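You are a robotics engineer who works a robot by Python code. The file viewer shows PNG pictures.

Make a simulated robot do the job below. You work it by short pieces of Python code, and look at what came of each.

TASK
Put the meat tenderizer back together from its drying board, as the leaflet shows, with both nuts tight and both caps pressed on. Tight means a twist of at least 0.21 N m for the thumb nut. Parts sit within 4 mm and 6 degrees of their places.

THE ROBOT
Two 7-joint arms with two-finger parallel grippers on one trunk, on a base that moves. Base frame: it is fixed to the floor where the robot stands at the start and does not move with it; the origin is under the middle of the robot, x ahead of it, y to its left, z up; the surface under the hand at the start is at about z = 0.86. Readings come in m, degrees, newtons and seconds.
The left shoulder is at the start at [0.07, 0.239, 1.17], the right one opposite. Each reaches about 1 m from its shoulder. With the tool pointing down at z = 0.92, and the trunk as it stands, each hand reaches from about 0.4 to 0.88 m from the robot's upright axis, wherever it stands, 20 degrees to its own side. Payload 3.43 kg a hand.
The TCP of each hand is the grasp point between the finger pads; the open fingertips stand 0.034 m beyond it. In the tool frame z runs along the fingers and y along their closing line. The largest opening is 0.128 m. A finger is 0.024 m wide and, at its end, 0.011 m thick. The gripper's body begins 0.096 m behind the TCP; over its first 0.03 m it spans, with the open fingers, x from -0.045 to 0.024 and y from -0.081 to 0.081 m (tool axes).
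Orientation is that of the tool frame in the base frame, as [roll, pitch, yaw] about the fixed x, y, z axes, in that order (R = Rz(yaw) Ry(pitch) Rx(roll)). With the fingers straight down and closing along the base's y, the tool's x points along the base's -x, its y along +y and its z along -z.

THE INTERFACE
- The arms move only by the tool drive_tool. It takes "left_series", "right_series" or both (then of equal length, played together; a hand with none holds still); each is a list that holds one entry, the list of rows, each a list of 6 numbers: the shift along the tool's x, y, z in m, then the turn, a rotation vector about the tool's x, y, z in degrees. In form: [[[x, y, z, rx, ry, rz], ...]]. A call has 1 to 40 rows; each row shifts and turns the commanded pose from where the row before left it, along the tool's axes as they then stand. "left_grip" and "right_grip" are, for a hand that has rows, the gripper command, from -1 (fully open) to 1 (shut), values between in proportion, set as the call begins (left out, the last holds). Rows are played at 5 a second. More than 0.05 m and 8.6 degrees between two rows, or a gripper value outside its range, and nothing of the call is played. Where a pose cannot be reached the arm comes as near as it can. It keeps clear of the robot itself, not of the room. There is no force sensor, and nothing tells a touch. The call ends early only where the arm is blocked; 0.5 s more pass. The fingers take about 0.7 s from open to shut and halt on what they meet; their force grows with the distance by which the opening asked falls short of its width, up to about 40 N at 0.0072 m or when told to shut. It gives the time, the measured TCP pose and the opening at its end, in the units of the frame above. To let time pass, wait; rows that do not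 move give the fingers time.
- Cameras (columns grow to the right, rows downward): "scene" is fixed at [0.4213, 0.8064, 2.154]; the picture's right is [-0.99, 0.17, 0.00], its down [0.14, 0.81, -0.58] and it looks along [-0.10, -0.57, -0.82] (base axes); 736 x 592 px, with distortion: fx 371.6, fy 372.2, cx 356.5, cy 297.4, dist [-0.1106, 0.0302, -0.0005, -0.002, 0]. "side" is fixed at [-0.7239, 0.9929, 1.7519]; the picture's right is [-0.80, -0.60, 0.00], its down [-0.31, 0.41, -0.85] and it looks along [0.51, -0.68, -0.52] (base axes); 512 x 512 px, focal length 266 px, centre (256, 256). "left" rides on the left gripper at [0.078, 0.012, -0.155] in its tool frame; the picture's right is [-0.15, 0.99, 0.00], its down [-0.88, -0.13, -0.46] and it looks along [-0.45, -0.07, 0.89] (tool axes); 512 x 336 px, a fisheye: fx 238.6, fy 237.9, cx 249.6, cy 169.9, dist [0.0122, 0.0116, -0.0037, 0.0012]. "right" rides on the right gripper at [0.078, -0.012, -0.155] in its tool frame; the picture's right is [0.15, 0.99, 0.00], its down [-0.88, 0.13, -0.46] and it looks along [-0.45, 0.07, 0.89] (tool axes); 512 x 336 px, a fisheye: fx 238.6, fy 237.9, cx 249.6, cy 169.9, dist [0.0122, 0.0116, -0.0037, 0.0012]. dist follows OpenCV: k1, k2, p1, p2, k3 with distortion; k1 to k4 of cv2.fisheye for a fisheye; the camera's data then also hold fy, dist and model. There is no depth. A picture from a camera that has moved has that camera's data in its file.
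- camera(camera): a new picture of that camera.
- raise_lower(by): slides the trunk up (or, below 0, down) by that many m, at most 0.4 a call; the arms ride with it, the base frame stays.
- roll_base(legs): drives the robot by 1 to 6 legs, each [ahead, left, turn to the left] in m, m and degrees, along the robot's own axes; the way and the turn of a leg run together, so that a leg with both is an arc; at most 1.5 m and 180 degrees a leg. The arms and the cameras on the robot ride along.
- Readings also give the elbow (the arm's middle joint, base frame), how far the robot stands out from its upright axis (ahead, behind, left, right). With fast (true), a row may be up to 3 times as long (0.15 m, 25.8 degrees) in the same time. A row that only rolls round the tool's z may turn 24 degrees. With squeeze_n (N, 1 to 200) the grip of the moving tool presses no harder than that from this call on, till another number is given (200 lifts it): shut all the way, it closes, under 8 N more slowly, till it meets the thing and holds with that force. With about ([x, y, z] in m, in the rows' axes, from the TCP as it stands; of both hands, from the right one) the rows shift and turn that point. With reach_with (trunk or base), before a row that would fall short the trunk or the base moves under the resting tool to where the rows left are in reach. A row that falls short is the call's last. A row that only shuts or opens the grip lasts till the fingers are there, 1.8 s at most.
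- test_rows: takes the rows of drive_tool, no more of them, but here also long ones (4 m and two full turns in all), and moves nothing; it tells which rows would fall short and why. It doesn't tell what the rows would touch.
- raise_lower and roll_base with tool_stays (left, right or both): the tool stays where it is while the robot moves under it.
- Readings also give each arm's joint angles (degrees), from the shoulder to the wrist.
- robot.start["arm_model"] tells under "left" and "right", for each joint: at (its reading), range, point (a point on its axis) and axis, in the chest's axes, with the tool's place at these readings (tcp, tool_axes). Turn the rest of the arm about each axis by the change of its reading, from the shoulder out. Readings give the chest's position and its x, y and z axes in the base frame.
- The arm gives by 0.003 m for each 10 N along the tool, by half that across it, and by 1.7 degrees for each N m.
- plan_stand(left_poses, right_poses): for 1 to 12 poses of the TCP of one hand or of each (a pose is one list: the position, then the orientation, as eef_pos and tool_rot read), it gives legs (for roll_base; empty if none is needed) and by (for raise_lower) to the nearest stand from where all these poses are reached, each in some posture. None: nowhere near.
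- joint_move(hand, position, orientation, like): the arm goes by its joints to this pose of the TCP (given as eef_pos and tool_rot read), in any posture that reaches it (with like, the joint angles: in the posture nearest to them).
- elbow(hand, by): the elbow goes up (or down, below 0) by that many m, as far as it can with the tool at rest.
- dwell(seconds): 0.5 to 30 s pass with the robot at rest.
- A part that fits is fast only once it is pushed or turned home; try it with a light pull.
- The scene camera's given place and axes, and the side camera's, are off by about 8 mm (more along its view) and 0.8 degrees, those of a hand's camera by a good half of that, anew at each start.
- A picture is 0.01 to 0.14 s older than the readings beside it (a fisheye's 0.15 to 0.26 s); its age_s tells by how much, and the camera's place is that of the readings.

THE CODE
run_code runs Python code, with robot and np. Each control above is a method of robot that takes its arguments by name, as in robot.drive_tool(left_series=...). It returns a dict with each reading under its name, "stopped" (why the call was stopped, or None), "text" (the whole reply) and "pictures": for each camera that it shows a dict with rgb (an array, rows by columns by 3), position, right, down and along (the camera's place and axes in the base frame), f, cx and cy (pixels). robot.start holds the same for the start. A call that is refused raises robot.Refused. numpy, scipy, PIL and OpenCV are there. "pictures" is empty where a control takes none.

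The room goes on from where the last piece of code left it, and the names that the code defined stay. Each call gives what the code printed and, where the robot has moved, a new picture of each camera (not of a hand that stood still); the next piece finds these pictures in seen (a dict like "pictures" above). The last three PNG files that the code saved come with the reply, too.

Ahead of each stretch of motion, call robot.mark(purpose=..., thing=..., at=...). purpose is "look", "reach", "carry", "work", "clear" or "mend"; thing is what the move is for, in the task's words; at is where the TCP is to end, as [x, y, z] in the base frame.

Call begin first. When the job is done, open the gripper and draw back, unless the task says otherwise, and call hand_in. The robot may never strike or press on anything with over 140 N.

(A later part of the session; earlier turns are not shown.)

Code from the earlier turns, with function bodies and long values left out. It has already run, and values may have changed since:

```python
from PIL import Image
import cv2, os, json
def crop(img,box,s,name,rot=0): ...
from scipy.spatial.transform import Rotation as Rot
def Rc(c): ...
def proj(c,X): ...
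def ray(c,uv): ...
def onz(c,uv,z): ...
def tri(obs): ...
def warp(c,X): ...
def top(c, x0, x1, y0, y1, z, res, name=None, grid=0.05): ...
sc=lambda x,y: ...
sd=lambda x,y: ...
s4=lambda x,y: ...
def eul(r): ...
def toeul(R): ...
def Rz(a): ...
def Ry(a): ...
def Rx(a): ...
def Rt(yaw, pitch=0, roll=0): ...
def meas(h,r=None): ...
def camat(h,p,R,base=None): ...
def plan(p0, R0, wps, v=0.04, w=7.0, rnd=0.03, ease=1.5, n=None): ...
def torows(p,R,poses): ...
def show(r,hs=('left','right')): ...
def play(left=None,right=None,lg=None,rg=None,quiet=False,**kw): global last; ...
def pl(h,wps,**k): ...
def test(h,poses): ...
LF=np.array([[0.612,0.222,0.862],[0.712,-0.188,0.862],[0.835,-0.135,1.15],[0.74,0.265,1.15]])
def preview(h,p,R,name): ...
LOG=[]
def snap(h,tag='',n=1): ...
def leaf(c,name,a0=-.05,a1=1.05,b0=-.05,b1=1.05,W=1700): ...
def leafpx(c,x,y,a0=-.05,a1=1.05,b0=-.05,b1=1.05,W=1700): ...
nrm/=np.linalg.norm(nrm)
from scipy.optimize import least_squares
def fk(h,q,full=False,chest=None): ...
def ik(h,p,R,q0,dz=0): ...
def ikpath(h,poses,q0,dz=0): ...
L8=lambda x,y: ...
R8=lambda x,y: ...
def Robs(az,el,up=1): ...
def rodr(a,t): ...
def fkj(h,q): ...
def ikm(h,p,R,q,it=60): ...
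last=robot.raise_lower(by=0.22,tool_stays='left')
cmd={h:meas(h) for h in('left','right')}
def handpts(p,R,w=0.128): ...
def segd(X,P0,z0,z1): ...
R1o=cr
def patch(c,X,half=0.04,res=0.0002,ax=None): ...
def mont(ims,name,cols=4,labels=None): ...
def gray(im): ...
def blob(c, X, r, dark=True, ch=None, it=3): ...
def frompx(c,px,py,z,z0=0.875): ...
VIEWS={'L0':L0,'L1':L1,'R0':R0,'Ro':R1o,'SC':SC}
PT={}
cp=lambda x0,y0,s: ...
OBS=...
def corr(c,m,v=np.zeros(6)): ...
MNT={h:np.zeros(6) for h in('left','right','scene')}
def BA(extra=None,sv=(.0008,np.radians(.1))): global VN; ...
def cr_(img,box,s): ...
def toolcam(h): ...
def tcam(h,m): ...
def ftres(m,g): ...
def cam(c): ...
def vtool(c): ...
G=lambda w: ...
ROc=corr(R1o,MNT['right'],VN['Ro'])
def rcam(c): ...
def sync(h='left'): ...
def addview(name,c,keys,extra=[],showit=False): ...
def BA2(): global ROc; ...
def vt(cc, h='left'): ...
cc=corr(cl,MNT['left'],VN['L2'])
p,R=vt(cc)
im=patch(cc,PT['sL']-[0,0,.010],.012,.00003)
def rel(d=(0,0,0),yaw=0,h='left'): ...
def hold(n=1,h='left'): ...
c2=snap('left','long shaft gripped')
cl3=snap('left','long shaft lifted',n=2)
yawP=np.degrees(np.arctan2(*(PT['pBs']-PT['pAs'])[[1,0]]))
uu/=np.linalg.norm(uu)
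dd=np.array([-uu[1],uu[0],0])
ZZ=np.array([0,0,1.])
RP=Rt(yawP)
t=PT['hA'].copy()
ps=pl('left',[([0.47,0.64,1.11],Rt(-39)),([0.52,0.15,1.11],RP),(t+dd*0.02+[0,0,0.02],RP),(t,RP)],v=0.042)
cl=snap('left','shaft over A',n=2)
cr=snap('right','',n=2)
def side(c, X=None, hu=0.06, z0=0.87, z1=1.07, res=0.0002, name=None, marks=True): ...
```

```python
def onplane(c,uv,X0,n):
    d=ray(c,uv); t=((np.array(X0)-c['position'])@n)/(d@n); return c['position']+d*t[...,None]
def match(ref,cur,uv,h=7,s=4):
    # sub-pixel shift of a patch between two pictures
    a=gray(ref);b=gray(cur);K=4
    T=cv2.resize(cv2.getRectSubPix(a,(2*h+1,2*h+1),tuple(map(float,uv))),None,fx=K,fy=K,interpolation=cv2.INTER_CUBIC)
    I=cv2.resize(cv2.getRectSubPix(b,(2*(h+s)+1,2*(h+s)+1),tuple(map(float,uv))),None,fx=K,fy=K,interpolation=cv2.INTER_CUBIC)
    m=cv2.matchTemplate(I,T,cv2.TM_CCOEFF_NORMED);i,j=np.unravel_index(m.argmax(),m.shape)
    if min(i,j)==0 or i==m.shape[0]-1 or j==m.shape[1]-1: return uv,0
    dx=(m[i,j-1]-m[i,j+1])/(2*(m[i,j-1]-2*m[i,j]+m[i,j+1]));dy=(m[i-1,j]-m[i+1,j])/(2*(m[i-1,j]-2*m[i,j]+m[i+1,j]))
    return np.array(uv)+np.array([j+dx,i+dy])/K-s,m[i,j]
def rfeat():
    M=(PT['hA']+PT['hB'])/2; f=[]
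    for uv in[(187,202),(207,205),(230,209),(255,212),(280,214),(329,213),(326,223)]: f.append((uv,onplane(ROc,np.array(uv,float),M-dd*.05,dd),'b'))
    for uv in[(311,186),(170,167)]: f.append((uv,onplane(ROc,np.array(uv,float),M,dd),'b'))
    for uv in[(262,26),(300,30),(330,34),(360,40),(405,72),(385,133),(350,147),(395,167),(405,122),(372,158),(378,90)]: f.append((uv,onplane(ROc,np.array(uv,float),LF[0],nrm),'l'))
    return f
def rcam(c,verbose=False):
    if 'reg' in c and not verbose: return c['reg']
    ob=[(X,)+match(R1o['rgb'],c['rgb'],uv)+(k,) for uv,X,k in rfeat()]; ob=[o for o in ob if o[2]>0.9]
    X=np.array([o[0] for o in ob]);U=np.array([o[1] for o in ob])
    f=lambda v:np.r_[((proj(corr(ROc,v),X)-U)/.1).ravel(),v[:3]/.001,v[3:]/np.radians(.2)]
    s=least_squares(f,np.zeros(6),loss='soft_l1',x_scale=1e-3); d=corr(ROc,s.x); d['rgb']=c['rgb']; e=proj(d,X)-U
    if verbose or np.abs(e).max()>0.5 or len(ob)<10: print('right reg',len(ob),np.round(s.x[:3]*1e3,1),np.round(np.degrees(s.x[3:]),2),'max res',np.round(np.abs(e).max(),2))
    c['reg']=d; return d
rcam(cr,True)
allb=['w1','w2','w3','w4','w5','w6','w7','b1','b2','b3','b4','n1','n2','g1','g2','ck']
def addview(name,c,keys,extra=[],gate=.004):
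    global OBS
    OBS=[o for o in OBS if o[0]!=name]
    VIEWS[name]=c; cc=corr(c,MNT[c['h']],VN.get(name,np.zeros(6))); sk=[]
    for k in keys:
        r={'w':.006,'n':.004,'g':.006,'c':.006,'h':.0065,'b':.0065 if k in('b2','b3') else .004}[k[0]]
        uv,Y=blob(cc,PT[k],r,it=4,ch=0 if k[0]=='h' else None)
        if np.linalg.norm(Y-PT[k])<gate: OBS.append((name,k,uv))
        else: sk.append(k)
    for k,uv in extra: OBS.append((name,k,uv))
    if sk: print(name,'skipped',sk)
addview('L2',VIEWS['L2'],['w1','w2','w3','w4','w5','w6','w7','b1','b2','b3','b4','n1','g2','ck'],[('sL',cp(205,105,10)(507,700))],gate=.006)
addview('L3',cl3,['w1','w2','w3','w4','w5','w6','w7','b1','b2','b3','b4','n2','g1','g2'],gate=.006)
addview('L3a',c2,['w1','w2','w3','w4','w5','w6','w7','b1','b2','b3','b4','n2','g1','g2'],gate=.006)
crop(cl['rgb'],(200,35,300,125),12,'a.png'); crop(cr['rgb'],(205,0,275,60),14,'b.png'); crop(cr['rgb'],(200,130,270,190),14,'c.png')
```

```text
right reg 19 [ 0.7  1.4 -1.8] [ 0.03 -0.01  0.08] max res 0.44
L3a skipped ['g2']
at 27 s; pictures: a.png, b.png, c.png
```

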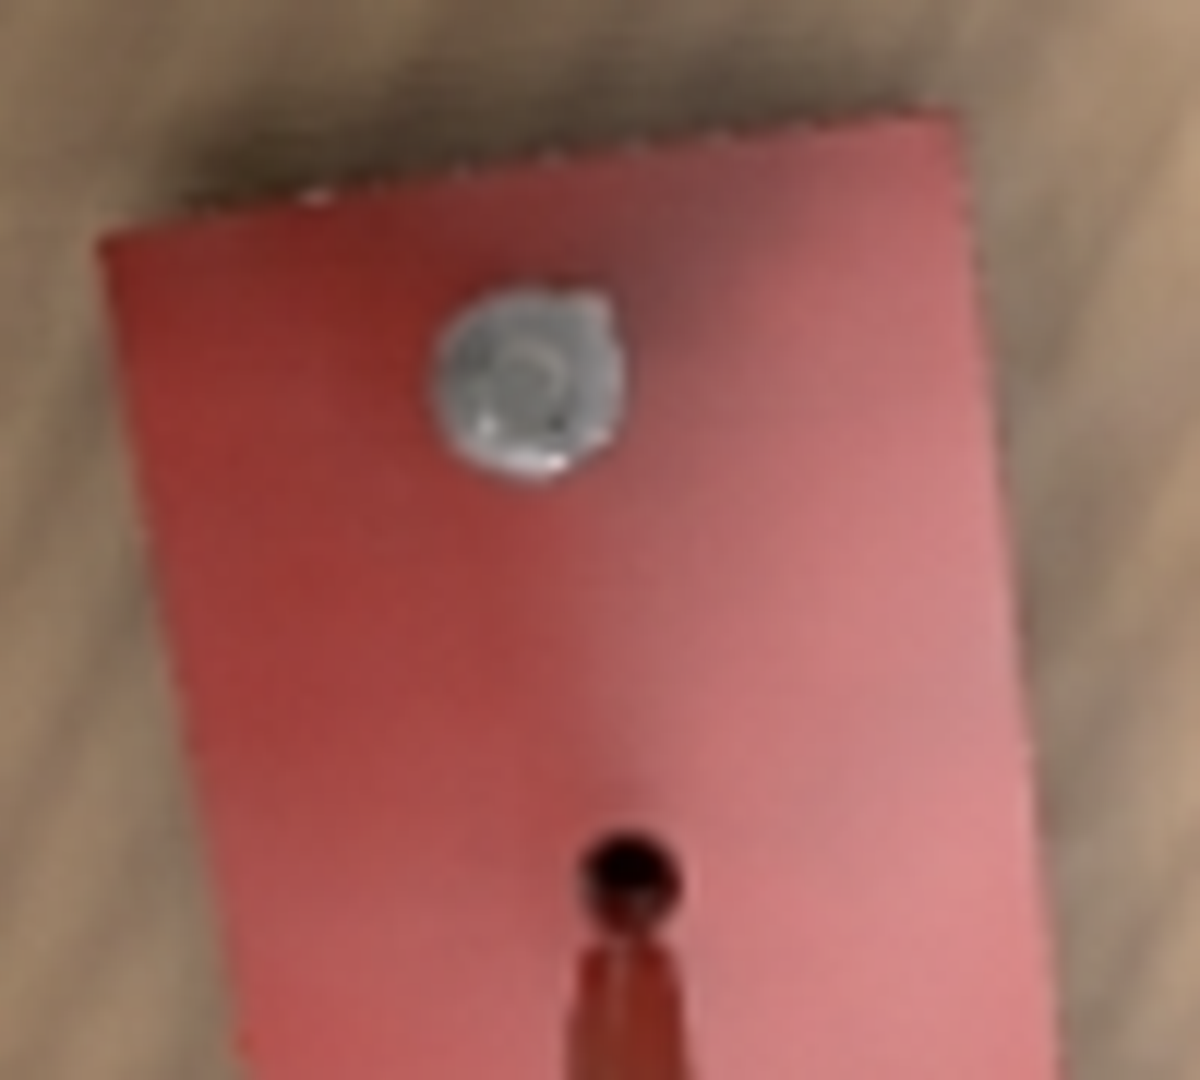

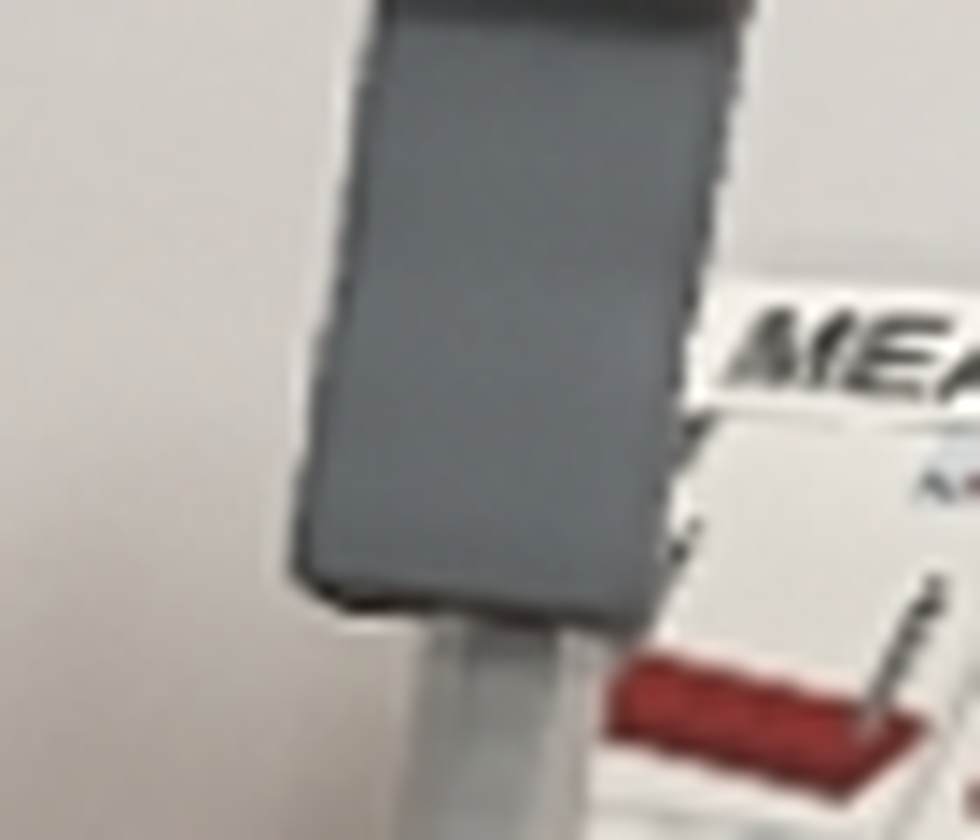

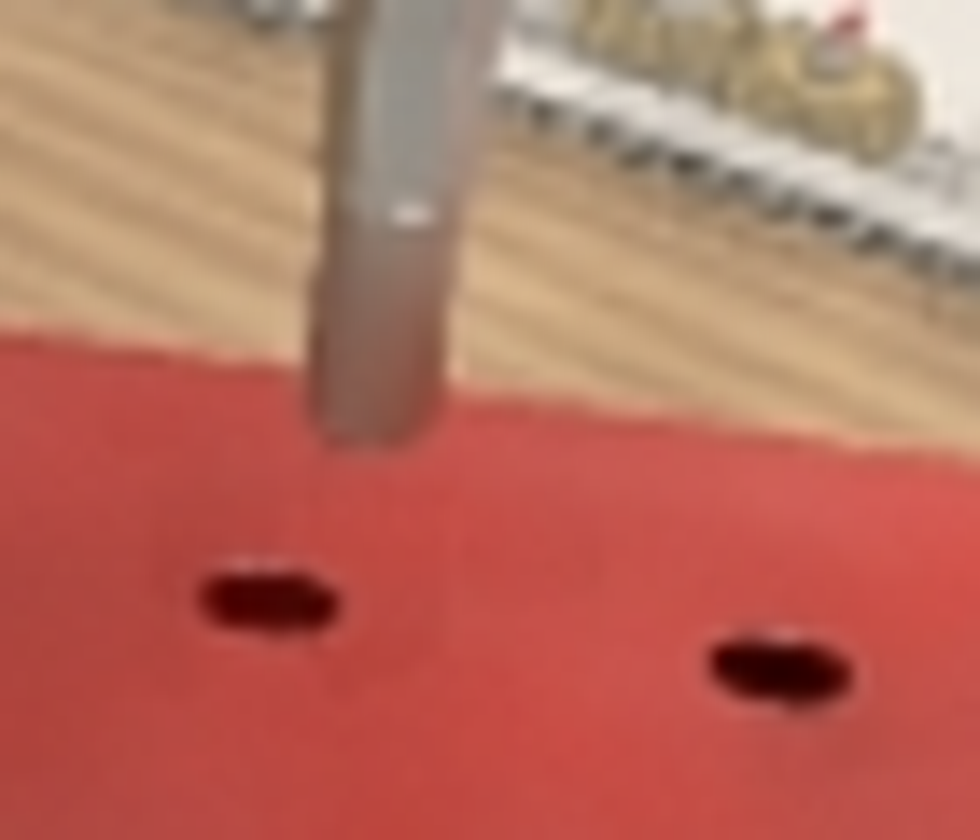

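```python
a=cp(200,35,12)
PT['qFL']=np.array([.469,.079,.887]);PT['qNL']=np.array([.405,.005,.887])
addview('L4',cl,['hA'],[('pAs',a(529,383)),('qNL',a(96,243)),('qFL',a(958,108))],gate=.006)
OBS+=[('R0','qFL',R8(1146,90)),('L0','qFL',L8(614,312)),('L0','qNL',L8(361,148)),('SC','qFL',sc(905,578)),('SC','qNL',sc(1010,458))]
ex=[]
for v,k,uv in list(OBS):
    if v=='Ro' and k in('pA','pAs','pBs','w7','g2','sS'):
        u2,q=match(R1o['rgb'],cr['rgb'],uv,h=5)
        if q>.9: ex.append((k,u2))
addview('Rb',cr,['hA','hB'],ex,gate=.01)
FOBS=[('L4','Rb',np.array([0,-.0166,.034]),cp(205,0,14)(468,600))]
def extra(m,vn,Z):
    o=[ftres(m,.066)/.35]
    for lv,rv,x,uv in FOBS:
        cc=corr(VIEWS[lv],m['left'],vn[lv]);t=tcam('left',m['left']);R=Rc(cc)@Rc(t).T;p=cc['position']-R@t['position']
        o.append((proj(corr(VIEWS[rv],m['right'],vn[rv]),p+R@x)-uv)/.5)
    o.append([(Z[k][2]-Z['hA'][2])/.0005 for k in('qNL','qFL')])
    return np.concatenate(o)
def BA2():
    global ROc
    BA(extra=extra,sv=(.0013,np.radians(.12))); ROc=corr(R1o,MNT['right'],VN['Ro'])
    for c in LOG: c.pop('reg',None)
BA2()
for v,c in VIEWS.items():
    if c['h']!='scene':
        p,R=vt(corr(c,MNT[c['h']],VN[v]),c['h']); print(v,'BA-reading',np.round((p-c['tp'])*1e3,1),np.round(Rot.from_matrix(R@c['tR'].T).as_rotvec(degrees=True),2),'BA-cam',np.round((p-vtool(c)[0])*1e3,1))
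for k in('hA','hB','pAs','pBs','pA','w1','b1','g1','n1','sS','sL'): print(k,np.round(PT[k],4))
```

```text
left [-1.6 -1.2 -3.7] [-0.33 -0.18  0.1 ]
right [1.4 2.9 6.4] [-0.04 -0.33 -0.11]
scene [-2.3 -1.8 -1.3] [ 0.42 -0.89 -0.55]
L0 [ 0.4 -0.3 -0.6] [ 0.07  0.06 -0.05] rms 0.24 max 1.12
L1 [0.9 0.1 0.7] [ 0.01  0.06 -0.04] rms 0.06 max 0.15
R0 [-0.7 -0.4  0.2] [ 0.05 -0.17 -0.01] rms 0.09 max 0.29
Ro [-0.6  0.6  0.8] [-0.05  0.08  0.01] rms 0.12 max 0.33
SC [-0.1 -0.  -0. ] [ 0.02 -0.03 -0.02] rms 0.13 max 0.48
L2 [ 0.   1.2 -3.7] [-0.06 -0.08 -0.02] rms 0.06 max 0.11
L3 [ 0.3 -0.6  0.7] [0.05 0.06 0.02] rms 0.06 max 0.14
L3a [-0.6  0.2 -0.5] [-0.08 -0.06 -0.02] rms 0.06 max 0.16
L4 [-2.   1.7  0.1] [-0.09 -0.07  0.01] rms 0.21 max 0.36
Rb [-0.   0.3  1.6] [ 0.01 -0.03  0.  ] rms 0.04 max 0.06
L0 BA-reading [ 1.1 -0.8 -0.4] [-0.01  0.05  0.06] BA-cam [-0.7  0.7  0.3]
L1 BA-reading [ 1.6  0.5 -0.6] [0.09 0.02 0.07] BA-cam [ 0.6  1.  -0.6]
R0 BA-reading [ 0.1 -0.4 -0.5] [-0.12  0.   -0.02] BA-cam [-0.2 -1.3 -0.5]
Ro BA-reading [ 0.4 -0.7 -0.3] [ 0.01 -0.02 -0.07] BA-cam [ 0.1  0.4 -1. ]
L2 BA-reading [1.5 0.4 3.3] [-0.05  0.19  0.11] BA-cam [-0.5 -0.2  3.9]
L3 BA-reading [ 0.3 -0.4 -0.5] [0.11 0.05 0.19] BA-cam [ 0.1  0.6 -1. ]
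L3a BA-reading [-0.1 -0.4 -0.1] [0.04 0.03 0.18] BA-cam [-0.4 -0.6  0.7]
L4 BA-reading [ 0.1 -3.8  1.3] [ 0.09 -0.17 -0.02] BA-cam [-0.6 -2.8  0.9]
Rb BA-reading [ 1.1  0.1 -0.1] [-0.04  0.12  0.11] BA-cam [ 0.9  0.9 -0.9]
hA [ 0.5028 -0.0217  0.8864]
hB [ 0.536  -0.0521  0.8864]
pAs [0.4544 0.023  0.9878]
pBs [ 0.5842 -0.0966  0.9878]
pA [0.4544 0.0231 1.0083]
w1 [0.4857 0.6491 0.8931]
b1 [0.4351 0.5197 0.879 ]
g1 [0.3368 0.5152 0.8833]
n1 [0.5795 0.5593 0.8855]
sS [0.5561 0.6224 1.0247]
sL [0.5354 0.6733 1.0487]
at 27 s; pictures: none, as the robot has not moved
```

```python
clb=snap('left','shaft over A b',n=3);crb=snap('right','',n=3)
for uv in[(244,67),(252,108),(208,55),(400,100),(254,180)]: print(match(cl['rgb'],clb['rgb'],uv,h=5)[0]-uv)
print(clb['position']-cl['position'],clb['age_s']); rcam(crb,True); print(crb['position']-R1o['position'])
print(last['text'])
```

```text
[ 0.00432333 -0.05791948]
[ 0.00062397 -0.00425202]
[ 0.00014821 -0.0048354 ]
[0.0246377 0.0017682]
[ 0.00021012 -0.00733433]
[0. 0. 0.] 0.232
right reg 19 [ 0.7  1.4 -1.9] [ 0.02 -0.01  0.08] max res 0.4
[-0.0007 -0.0026 -0.0002]
t: 27.0
left_eef_pos: [0.5054, -0.0227, 1.0702]
left_tool_rot: [179.9, -0.2, 138.0]
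left_gripper_width: 0.0113
left_joint angles: [74.1, 14.3, -83.5, 107.5, 75.9, -97.0, 49.4]
left_elbow: [0.4776, 0.3112, 1.2754]
right_eef_pos: [0.4531, -0.1198, 0.9526]
right_tool_rot: [-22.8, -89.8, -108.9]
right_gripper_width: 0.1281
right_joint angles: [49.9, 49.2, -121.8, 111.4, -92.1, -55.8, -42.7]
right_elbow: [0.2872, -0.5472, 1.1796]
left joints allow a turn about the tool's z of: [220.0, -130.0]
trunk travel left (down, up): [-0.87, 0.07]
robot x, y, heading: [0.002, 0.0026, 0.2]
stands out: [0.574, 0.299, 0.373, 0.631]
chest position: [0.0056, -0.001, 1.3891]
chest axes: [[1.0, 0.0, -0.0038], [0.0, 1.0, 0.0011], [0.0038, -0.0011, 1.0]]
at 27 s; pictures: none, as the robot has not moved
```

```python
uu=PT['pBs']-PT['pAs'];uu[2]=0;uu/=np.linalg.norm(uu);dd=np.array([-uu[1],uu[0],0])
def udz(X,o='hA'): 
    o=PT[o] if isinstance(o,str) else o; return np.round(np.array([(X-o)@uu*1e3,(X-o)@dd*1e3,X[2]*1e3]),1)
c4=corr(cl,MNT['left'],VN['L4']); rc=rcam(crb)
Xb=onplane(rc,cp(200,130,14)(373,420),PT['hA'],dd); Xm=onplane(rc,cp(205,0,14)(498,720),PT['hA'],dd)
print('bottom',udz(Xb),'upper',udz(Xm),'hole in right cam',udz(onplane(rc,cp(200,130,14)(269,600),PT['hA'],dd)))
print('left: lower',udz(onplane(c4,a(629,1040),Xb,uu)),'tip',udz(onplane(c4,cp(215,70,9)(356,997),Xm,uu)),'hole',udz(onz(c4,a(631,882),PT['hA'][2])))
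p,R=vt(c4);print('tcp',udz(p), R[:,2]@uu,R[:,2]@dd)
```

```text
bottom [  6.8   0.  905.1] upper [   6.7    0.  1030.4] hole in right cam [-5.000e-01 -0.000e+00  8.865e+02]
left: lower [  6.8  -1.3 933.7] tip [   6.7   -1.1 1085.7] hole [1.000e-01 3.000e-01 8.864e+02]
tcp [   5.3   -1.7 1071.5] -0.0023977496923488517 0.004944598703828045
at 27 s; pictures: none, as the robot has not moved
```

```python
def U(u=0,d=0,z=0): return (uu*u+dd*d+ZZ*z)/1000
r=play(left=pl('left',[rel(U(-7.1,1.4,-8)),rel(U(-7.1,1.4,-15))],v=0.008))
cl=snap('left','',n=1);cr=snap('right','',n=2)
mont([side(cr,PT['hA'],hu=.025,z0=.87,z1=.93,res=.0001),cr_(cl['rgb'],(232,88,272,138),12)],'a.png')
```

```text
left t 28.2 p [ 0.5013 -0.0155  1.0543] err mm [ 2.7  0.2 -0.7] rot err [0.2 0.1 0.6] w 0.0113 q [72.8, 15.3, -84.3, 108.4, 74.4, -96.2, 49.3]
at 28 s; pictures: scene, left, side, a.png
```

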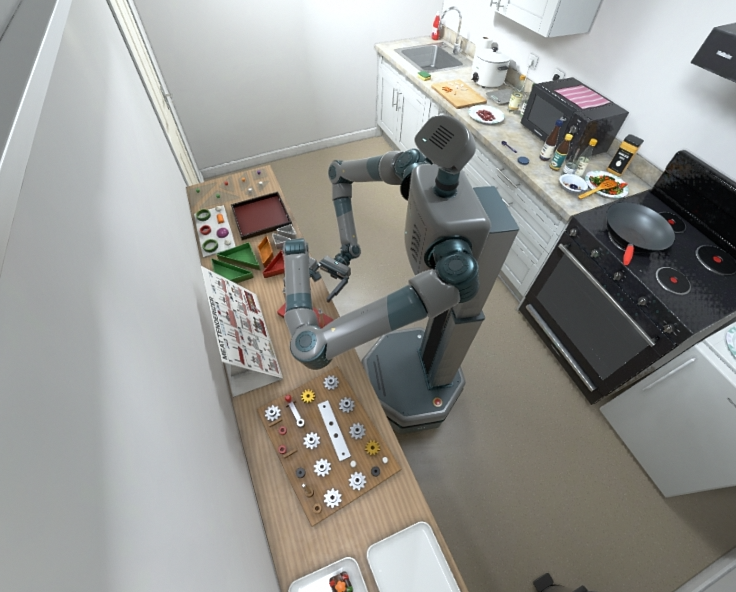

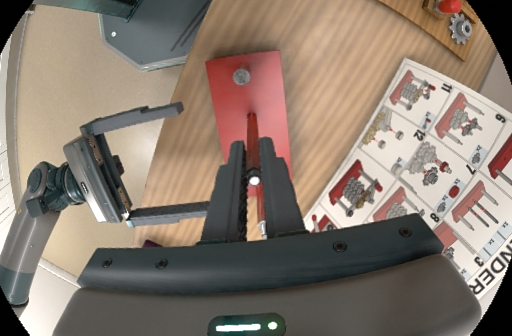

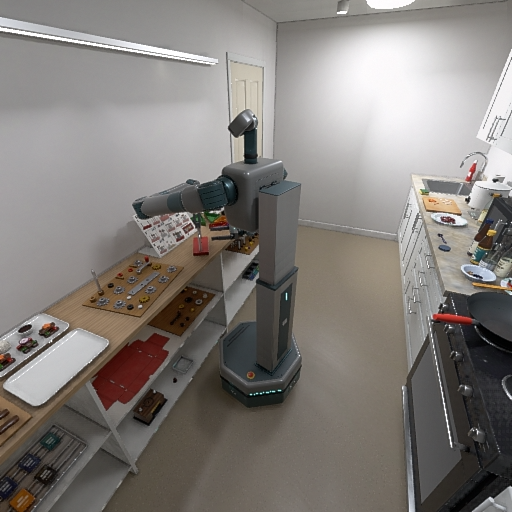

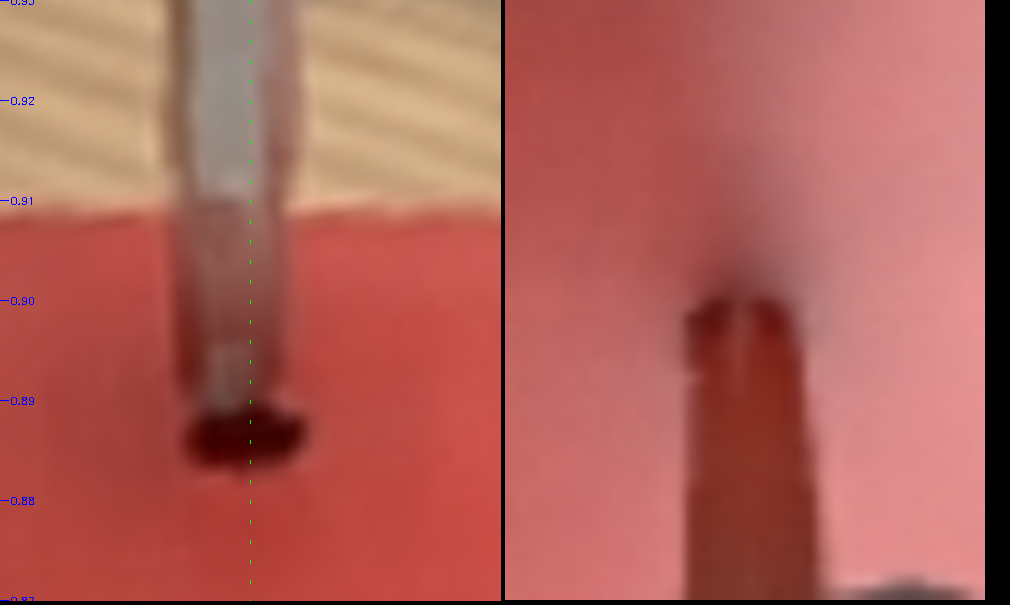

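```python
def pmatch(ref,cur,X,half=.008,srch=.006,res=.0003,ax=None,f=None):
    f=f or gray
    T=f(patch(ref,X,half,res,ax));I=f(patch(cur,X,half+srch,res,ax))
    m=cv2.matchTemplate(I,T,cv2.TM_CCOEFF_NORMED);i,j=np.unravel_index(m.argmax(),m.shape)
    if min(i,j)==0 or i==m.shape[0]-1 or j==m.shape[1]-1: return X,0
    dx=(m[i,j-1]-m[i,j+1])/(2*(m[i,j-1]-2*m[i,j]+m[i,j+1]));dy=(m[i-1,j]-m[i+1,j])/(2*(m[i-1,j]-2*m[i,j]+m[i+1,j]))
    a_,b_=ax if ax is not None else (np.array([0,-1.,0]),np.array([-1.,0,0])); n=m.shape[0]//2
    return X+a_*(j+dx-n)*res+b_*(i+dy-n)*res,m[i,j]
def redness(im): im=im.astype(np.float32)+8; return np.clip(np.log(im[...,0]/im[...,1]),.3,.55).astype(np.float32)
LREF=c4
LFEAT=[onz(c4,np.array(uv,float),PT['hA'][2]) for uv in (a(96,243),a(958,108))]+[onz(c4,a(529,383),PT['pAs'][2])]
def lreg(c,verbose=False,feats=None):
    c0=cam(c);v=np.zeros(6)
    for it in range(2):
        cc=corr(c0,v);ob=[]
        for X in feats or LFEAT:
            uv=proj(cc,X)
            if uv[1]<6: continue
            Y,q=pmatch(LREF,cc,X,half=.011,srch=.008,f=redness)
            if q>.75: ob.append((X,proj(cc,Y),q))
        if not ob: print('left reg failed'); return c0
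        X=np.array([o[0] for o in ob]);Uv=np.array([o[1] for o in ob])
        s=least_squares(lambda v:np.r_[((proj(corr(c0,v),X)-Uv)/.25).ravel(),v[:3]/.002,v[3:]/np.radians(.12)],v,x_scale=1e-3);v=s.x
    cc=corr(c0,v);e=np.abs(proj(cc,X)-Uv).max()
    if verbose or e>.5 or len(ob)<3: print('left reg',len(ob),np.round(v[:3]*1e3,1),np.round(np.degrees(v[3:]),2),'res',round(e,2),[round(float(o[2]),2) for o in ob])
    return cc
cc=lreg(cl,True); p,R=vt(cc); print(udz(p))
# the shaft's lower end in the tool frame, from the first pair of views
p4,R4=vt(c4); Xs=PT['hA']+U(6.8,-1.3); Xs[2]=.905; sh=R4.T@(Xs-p4); print(sh,udz(p+R@sh))
```

```text
left reg 3 [-1.5  1.1 -0.7] [-0.04 -0.04 -0.02] res 0.13 [1.0, 0.99, 0.97]
[  -3.     1.7 1056.4]
[-0.00191658 -0.00044951  0.16648945] [ -1.6   1.8 889.9]
at 28 s; pictures: none, as the robot has not moved
```

```python
r=play(left=pl('left',[rel(U(1.3,-1.5,-1.5)),rel(U(1.3,-1.5,-8))],v=0.004))
cl=snap('left','',n=1);cr=snap('right','',n=2)
cc=lreg(cl,True); p,R=vt(cc); print(udz(p),udz(p+R@sh))
mont([side(cr,PT['hA'],hu=.025,z0=.87,z1=.93,res=.0001),cr_(cl['rgb'],(232,88,272,138),12)],'a.png')
```

```text
left t 29.3 p [ 0.5008 -0.0177  1.0463] err mm [ 2.3 -0.  -0.7] rot err [0.2 0.1 0.6] w 0.0113 q [72.2, 15.0, -84.8, 107.8, 73.6, -95.7, 49.1]
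left reg 3 [-0.6  2.1 -0.5] [-0.05 -0.02 -0.01] res 0.12 [1.0, 0.99, 0.98]
[-1.9000e+00  2.0000e-01  1.0488e+03] [-5.000e-01  3.000e-01  8.823e+02]
at 29 s; pictures: scene, left, side, a.png
```

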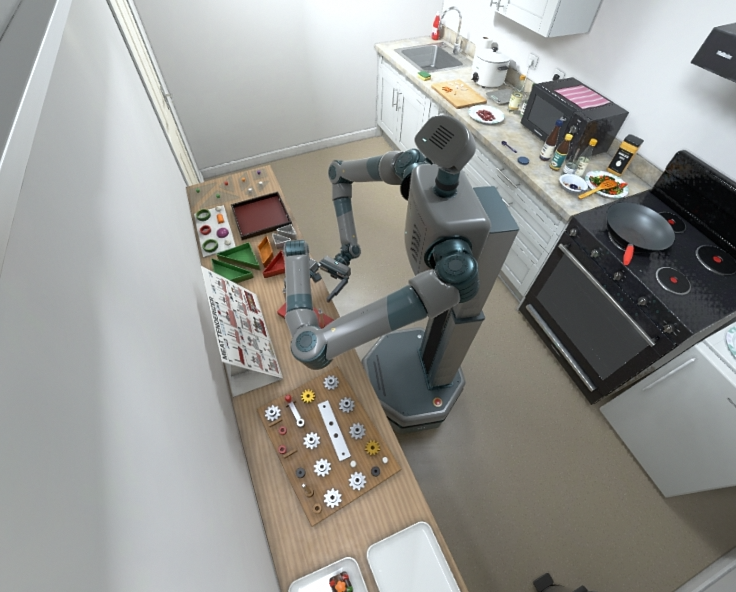

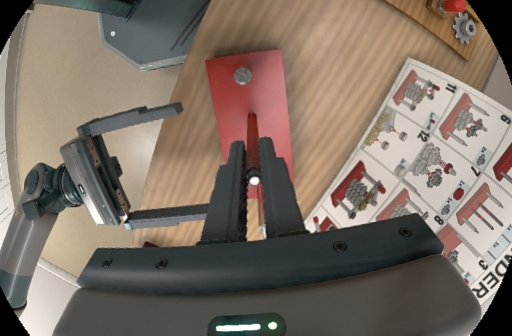

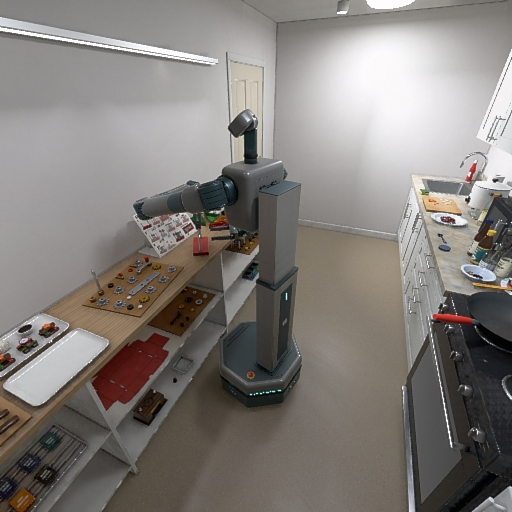

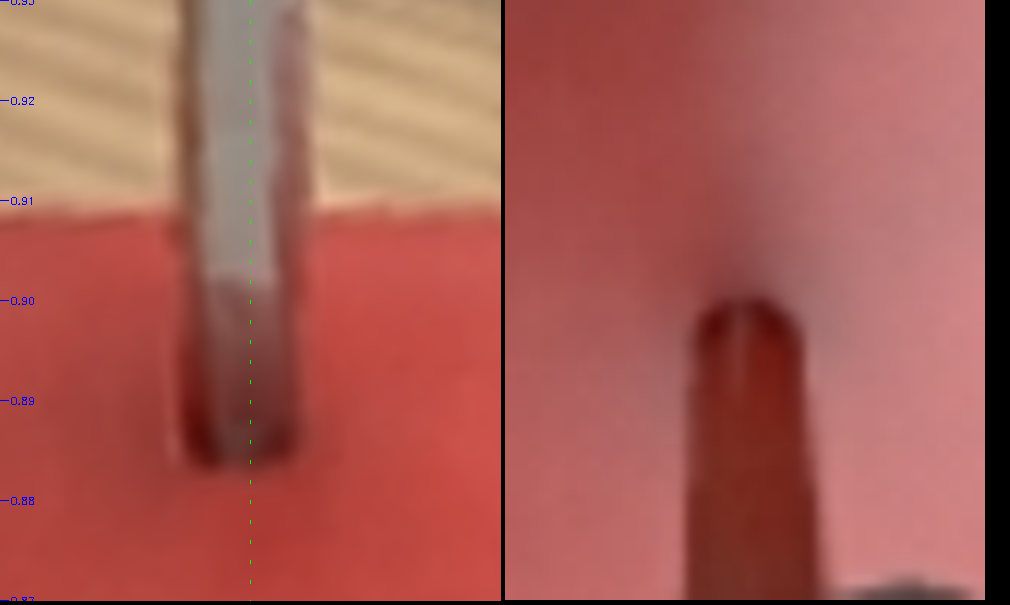

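```python
r=play(left=pl('left',[rel(U(0.4,-0.2,-17.5))],v=0.006))
cl=snap('left','',n=1);cr=snap('right','',n=2)
cc=lreg(cl,True); p,R=vt(cc); print(udz(p),udz(p+R@sh))
mont([side(cr,PT['hA'],hu=.025,z0=.87,z1=1.02,res=.00015),cr_(cl['rgb'],(232,88,272,198),9)],'a.png')
```

```text
left t 30.4 p [ 0.5013 -0.0193  1.0319] err mm [ 2.6 -1.2  2.4] rot err [0.3 0.2 0.6] w 0.0113 q [70.9, 14.8, -85.8, 106.8, 72.0, -94.7, 48.5]
left reg 3 [-0.2  2.1 -2.9] [-0.04 -0.01 -0.01] res 0.24 [1.0, 0.99, 0.97]
[-1.1000e+00 -3.0000e-01  1.0325e+03] [ 1.00e-01 -1.00e-01  8.66e+02]
at 30 s; pictures: scene, right, left, side, a.png
```

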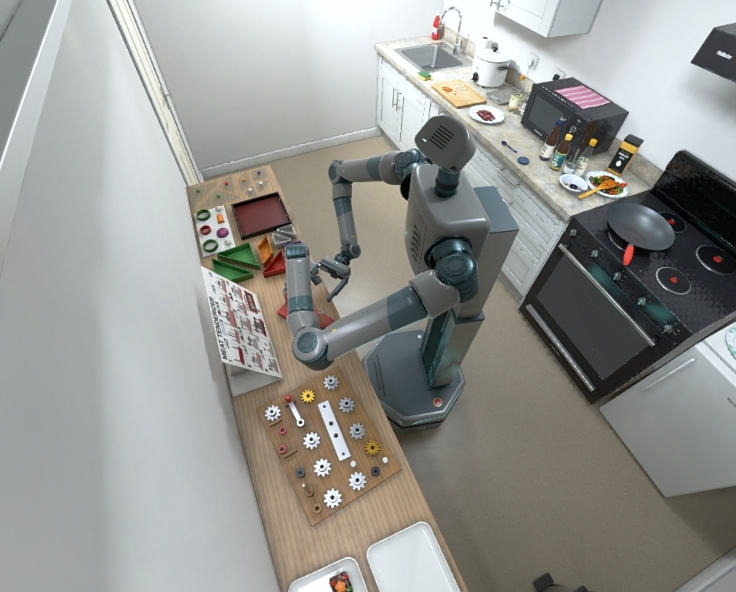

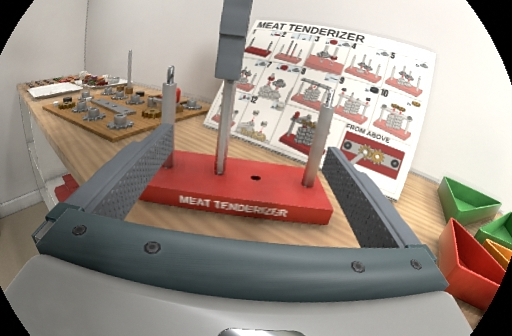

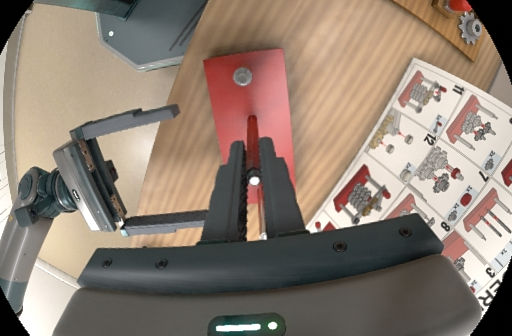

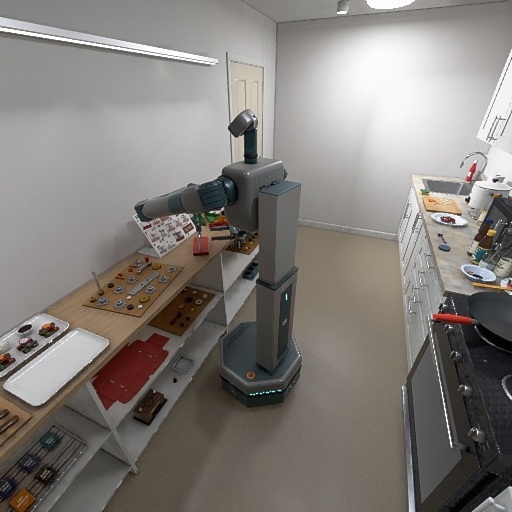

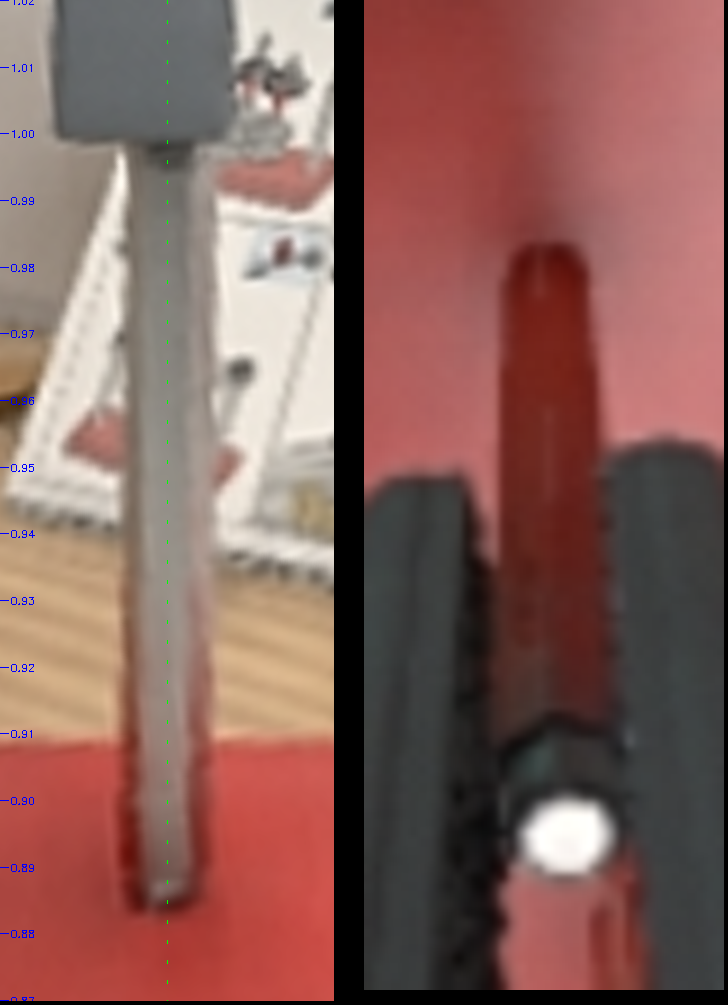

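```python
robot.mark(purpose='clear',thing='long shaft',at=list(cmd['left'][0]+[0,0,.07]))
r=play(left=[rel((0,0,0.001)),rel((0,0,0.002))],lg=G(0.034),quiet=True)
sync()
g=np.array([PT['sS'][0],PT['sS'][1],PT['sS'][2]-.012]); Rg=Rt(-38)
p0=cmd['left'][0]
ps=pl('left',[(p0+[0,0,.085],RP),([0.54,0.55,1.11],Rg),(g+[0,0,.065],Rg),(g,Rg)],v=0.042,rnd=.025)
robot.mark(purpose='reach',thing='short shaft',at=list(g))
r=play(left=ps)
cl=snap('left','at short shaft',n=2);cr=snap('right','',n=2)
mont([side(cr,hu=.06,z0=.87,z1=1.06,res=.0002),cr_(cl['rgb'],(215,95,295,195),9)],'a.png')
```

```text
left t 37.2 p [0.5578 0.6229 1.0124] err mm [ 1.7  0.5 -0.3] rot err [ 0.1  0.1 -0.1] w 0.0344 q [65.2, 71.2, -77.6, 79.4, 84.1, -77.5, -30.1]
at 37 s; pictures: scene, right, left, side, a.png
```

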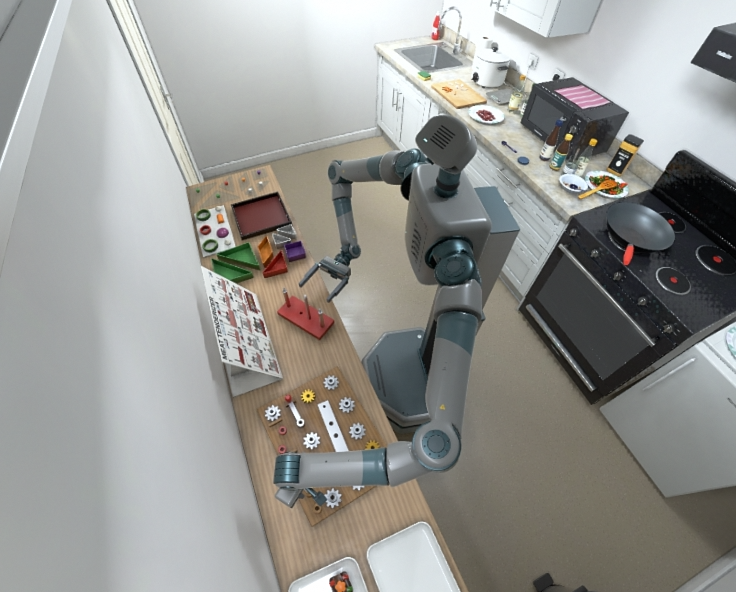

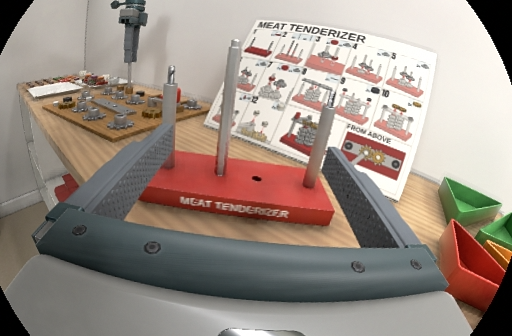

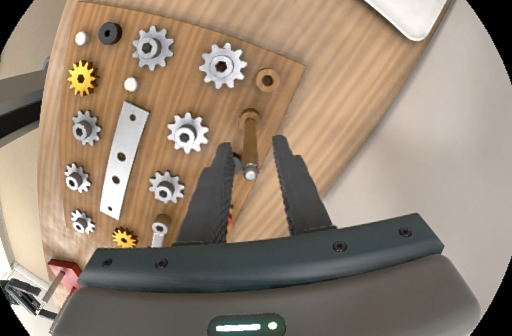

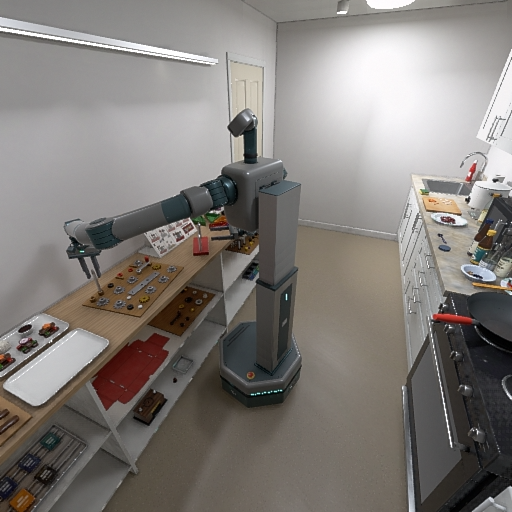

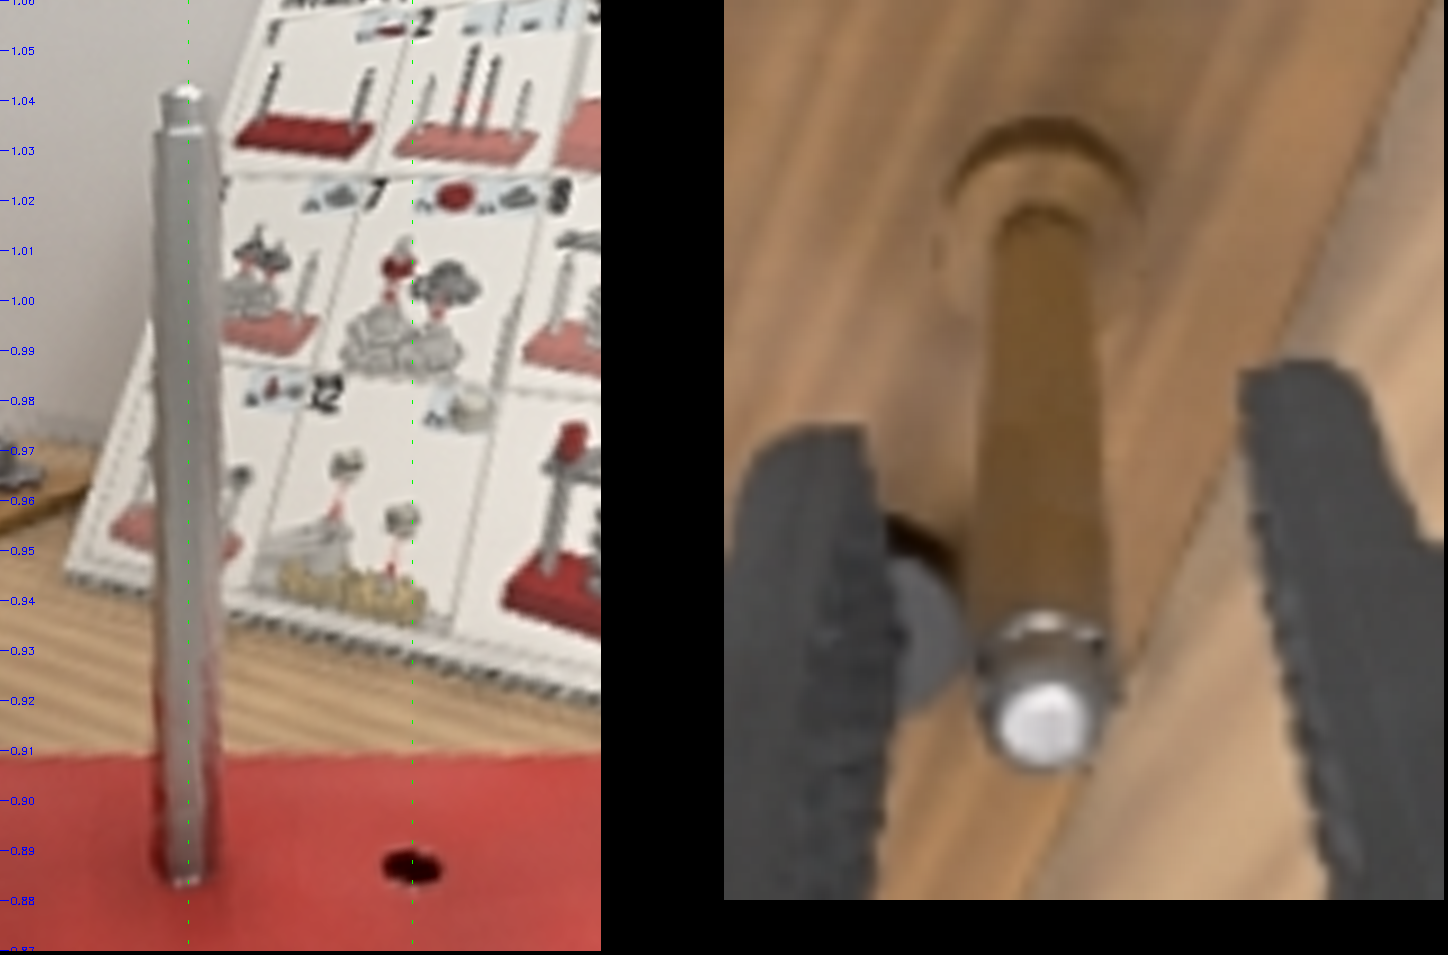

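```python
addview('L5',cl,['w1','w2','w3','w4','w5','w6','w7','b1','b2','b3','b4','n2','g1','g2','ck'],[('sS',cp(215,95,9)(320,724))],gate=.006)
BA2()
cc=corr(cl,MNT['left'],VN['L5']); p,R=vt(cc); off=PT['sS']-p; print(p-cl['tp'],off,R.T@off)
assert np.linalg.norm(off[:2])<.005
r=play(left=pl('left',[rel((off[0],off[1],0))],n=1),lg=G(0.024),quiet=True)
r=play(left=hold(1),lg=1)
robot.mark(purpose='carry',thing='short shaft',at=[0.536,-0.052,1.04])
t=PT['hB'].copy();t[2]=cmd['left'][0][2]+0.030
print(t)
```

```text
left [-1.7 -1.2 -3.7] [-0.33 -0.16  0.1 ]
right [1.4 2.8 6.4] [-0.07 -0.33 -0.11]
scene [-3.6 -1.8 -1.3] [ 0.42 -0.84 -0.57]
L0 [ 0.4 -0.3 -0.4] [ 0.07  0.04 -0.04] rms 0.24 max 1.13
L1 [0.9 0.3 0.9] [ 0.02  0.04 -0.02] rms 0.07 max 0.16
R0 [-0.7 -0.5  0.3] [ 0.05 -0.18 -0.02] rms 0.09 max 0.31
Ro [-0.6  0.6  0.8] [-0.06  0.08  0.01] rms 0.12 max 0.35
SC [-0.1 -0.  -0. ] [ 0.02 -0.02 -0.02] rms 0.13 max 0.49
L2 [-0.   1.3 -3.5] [-0.06 -0.09 -0.01] rms 0.05 max 0.11
L3 [ 0.3 -0.6  1. ] [0.04 0.05 0.04] rms 0.05 max 0.12
L3a [-0.5  0.2 -0.3] [-0.1  -0.07 -0.01] rms 0.06 max 0.16
L4 [-2.   1.7  0.2] [-0.1  -0.08  0.01] rms 0.21 max 0.36
Rb [0.  0.3 1.6] [ 0.   -0.03  0.  ] rms 0.04 max 0.06
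L5 [-0.2 -0.2 -1.2] [ 0.01  0.06 -0.08] rms 0.05 max 0.12
[ 0.00150854 -0.00054651 -0.00021485] [-2.70585489e-03 -9.54729199e-05  1.20286355e-02] [ 0.00209145 -0.00170322 -0.01203095]
left t 38.4 p [0.5564 0.6226 1.0122] err mm [ 3.   0.3 -0.5] rot err [-0.   0.1 -0.1] w 0.011 q [65.1, 71.4, -77.5, 79.6, 84.3, -77.5, -30.2]
[ 0.53597939 -0.05212463  1.04266509]
at 38 s; pictures: scene, left, side
```

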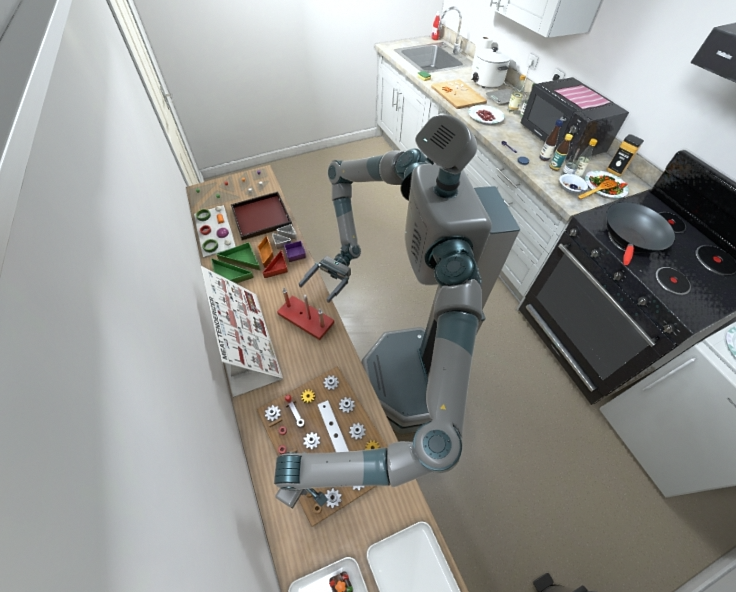

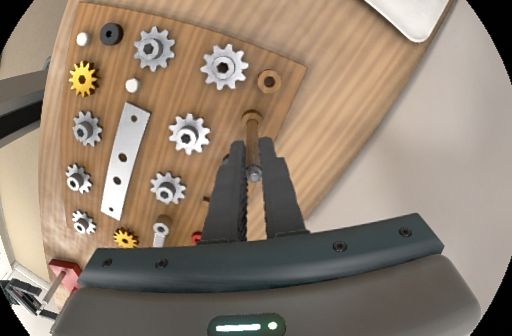

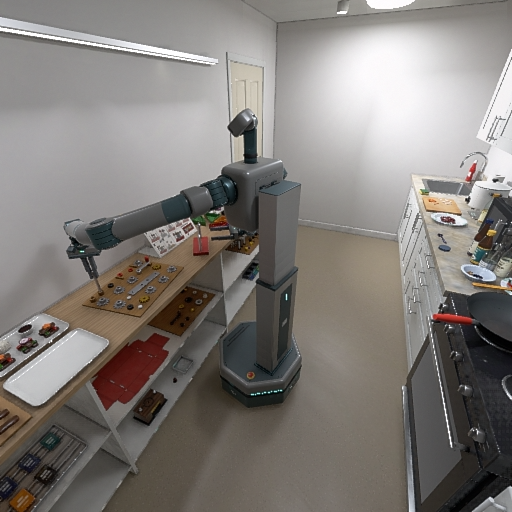

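```python
p0=cmd['left'][0]; t=PT['hB']-np.array([.0005,-.0019,0])-U(1.5);t[2]=p0[2]+0.027
ps=pl('left',[(p0+[0,0,.04],Rg)],v=.02,ease=1)
ps=plan(*cmd['left'],[(p0+[0,0,.045],Rg),([0.54,0.55,1.085],Rg),([0.535,0.15,1.085],RP),(t+U(0,55,30),RP),(t+U(0,0,15),RP),(t,RP)],v=0.04,rnd=.015,ease=2.5)
test('left',ps)
r=play(left=ps)
cl=snap('left','shaft over B',n=2);cr=snap('right','',n=2)
cc=lreg(cl,True); p,R=vt(cc); print(udz(p,'hB'),p-cmd['left'][0])
mont([side(cr,PT['hB'],hu=.025,z0=.87,z1=1.02,res=.00015),cr_(cl['rgb'],(222,88,282,198),9)],'a.png')
```

```text
every row is in reach
left t 44.0 p [ 0.5337 -0.0489  1.0404] err mm [-0.7  0.3  0.7] rot err [-0.1 -0.1 -0.3] w 0.0116 q [71.6, 10.6, -83.9, 98.9, 72.1, -95.0, 43.3]
left reg 2 [-2.8  2.1  1.9] [-0.06 -0.06 -0.01] res 0.14 [1.0, 0.99]
[-9.0000e-01 -2.2000e+00  1.0404e+03] [-0.00055606 -0.00386307  0.00078079]
right reg 18 [ 0.6  1.3 -1.7] [0.   0.03 0.06] max res 0.57
at 44 s; pictures: scene, right, left, side, a.png
```

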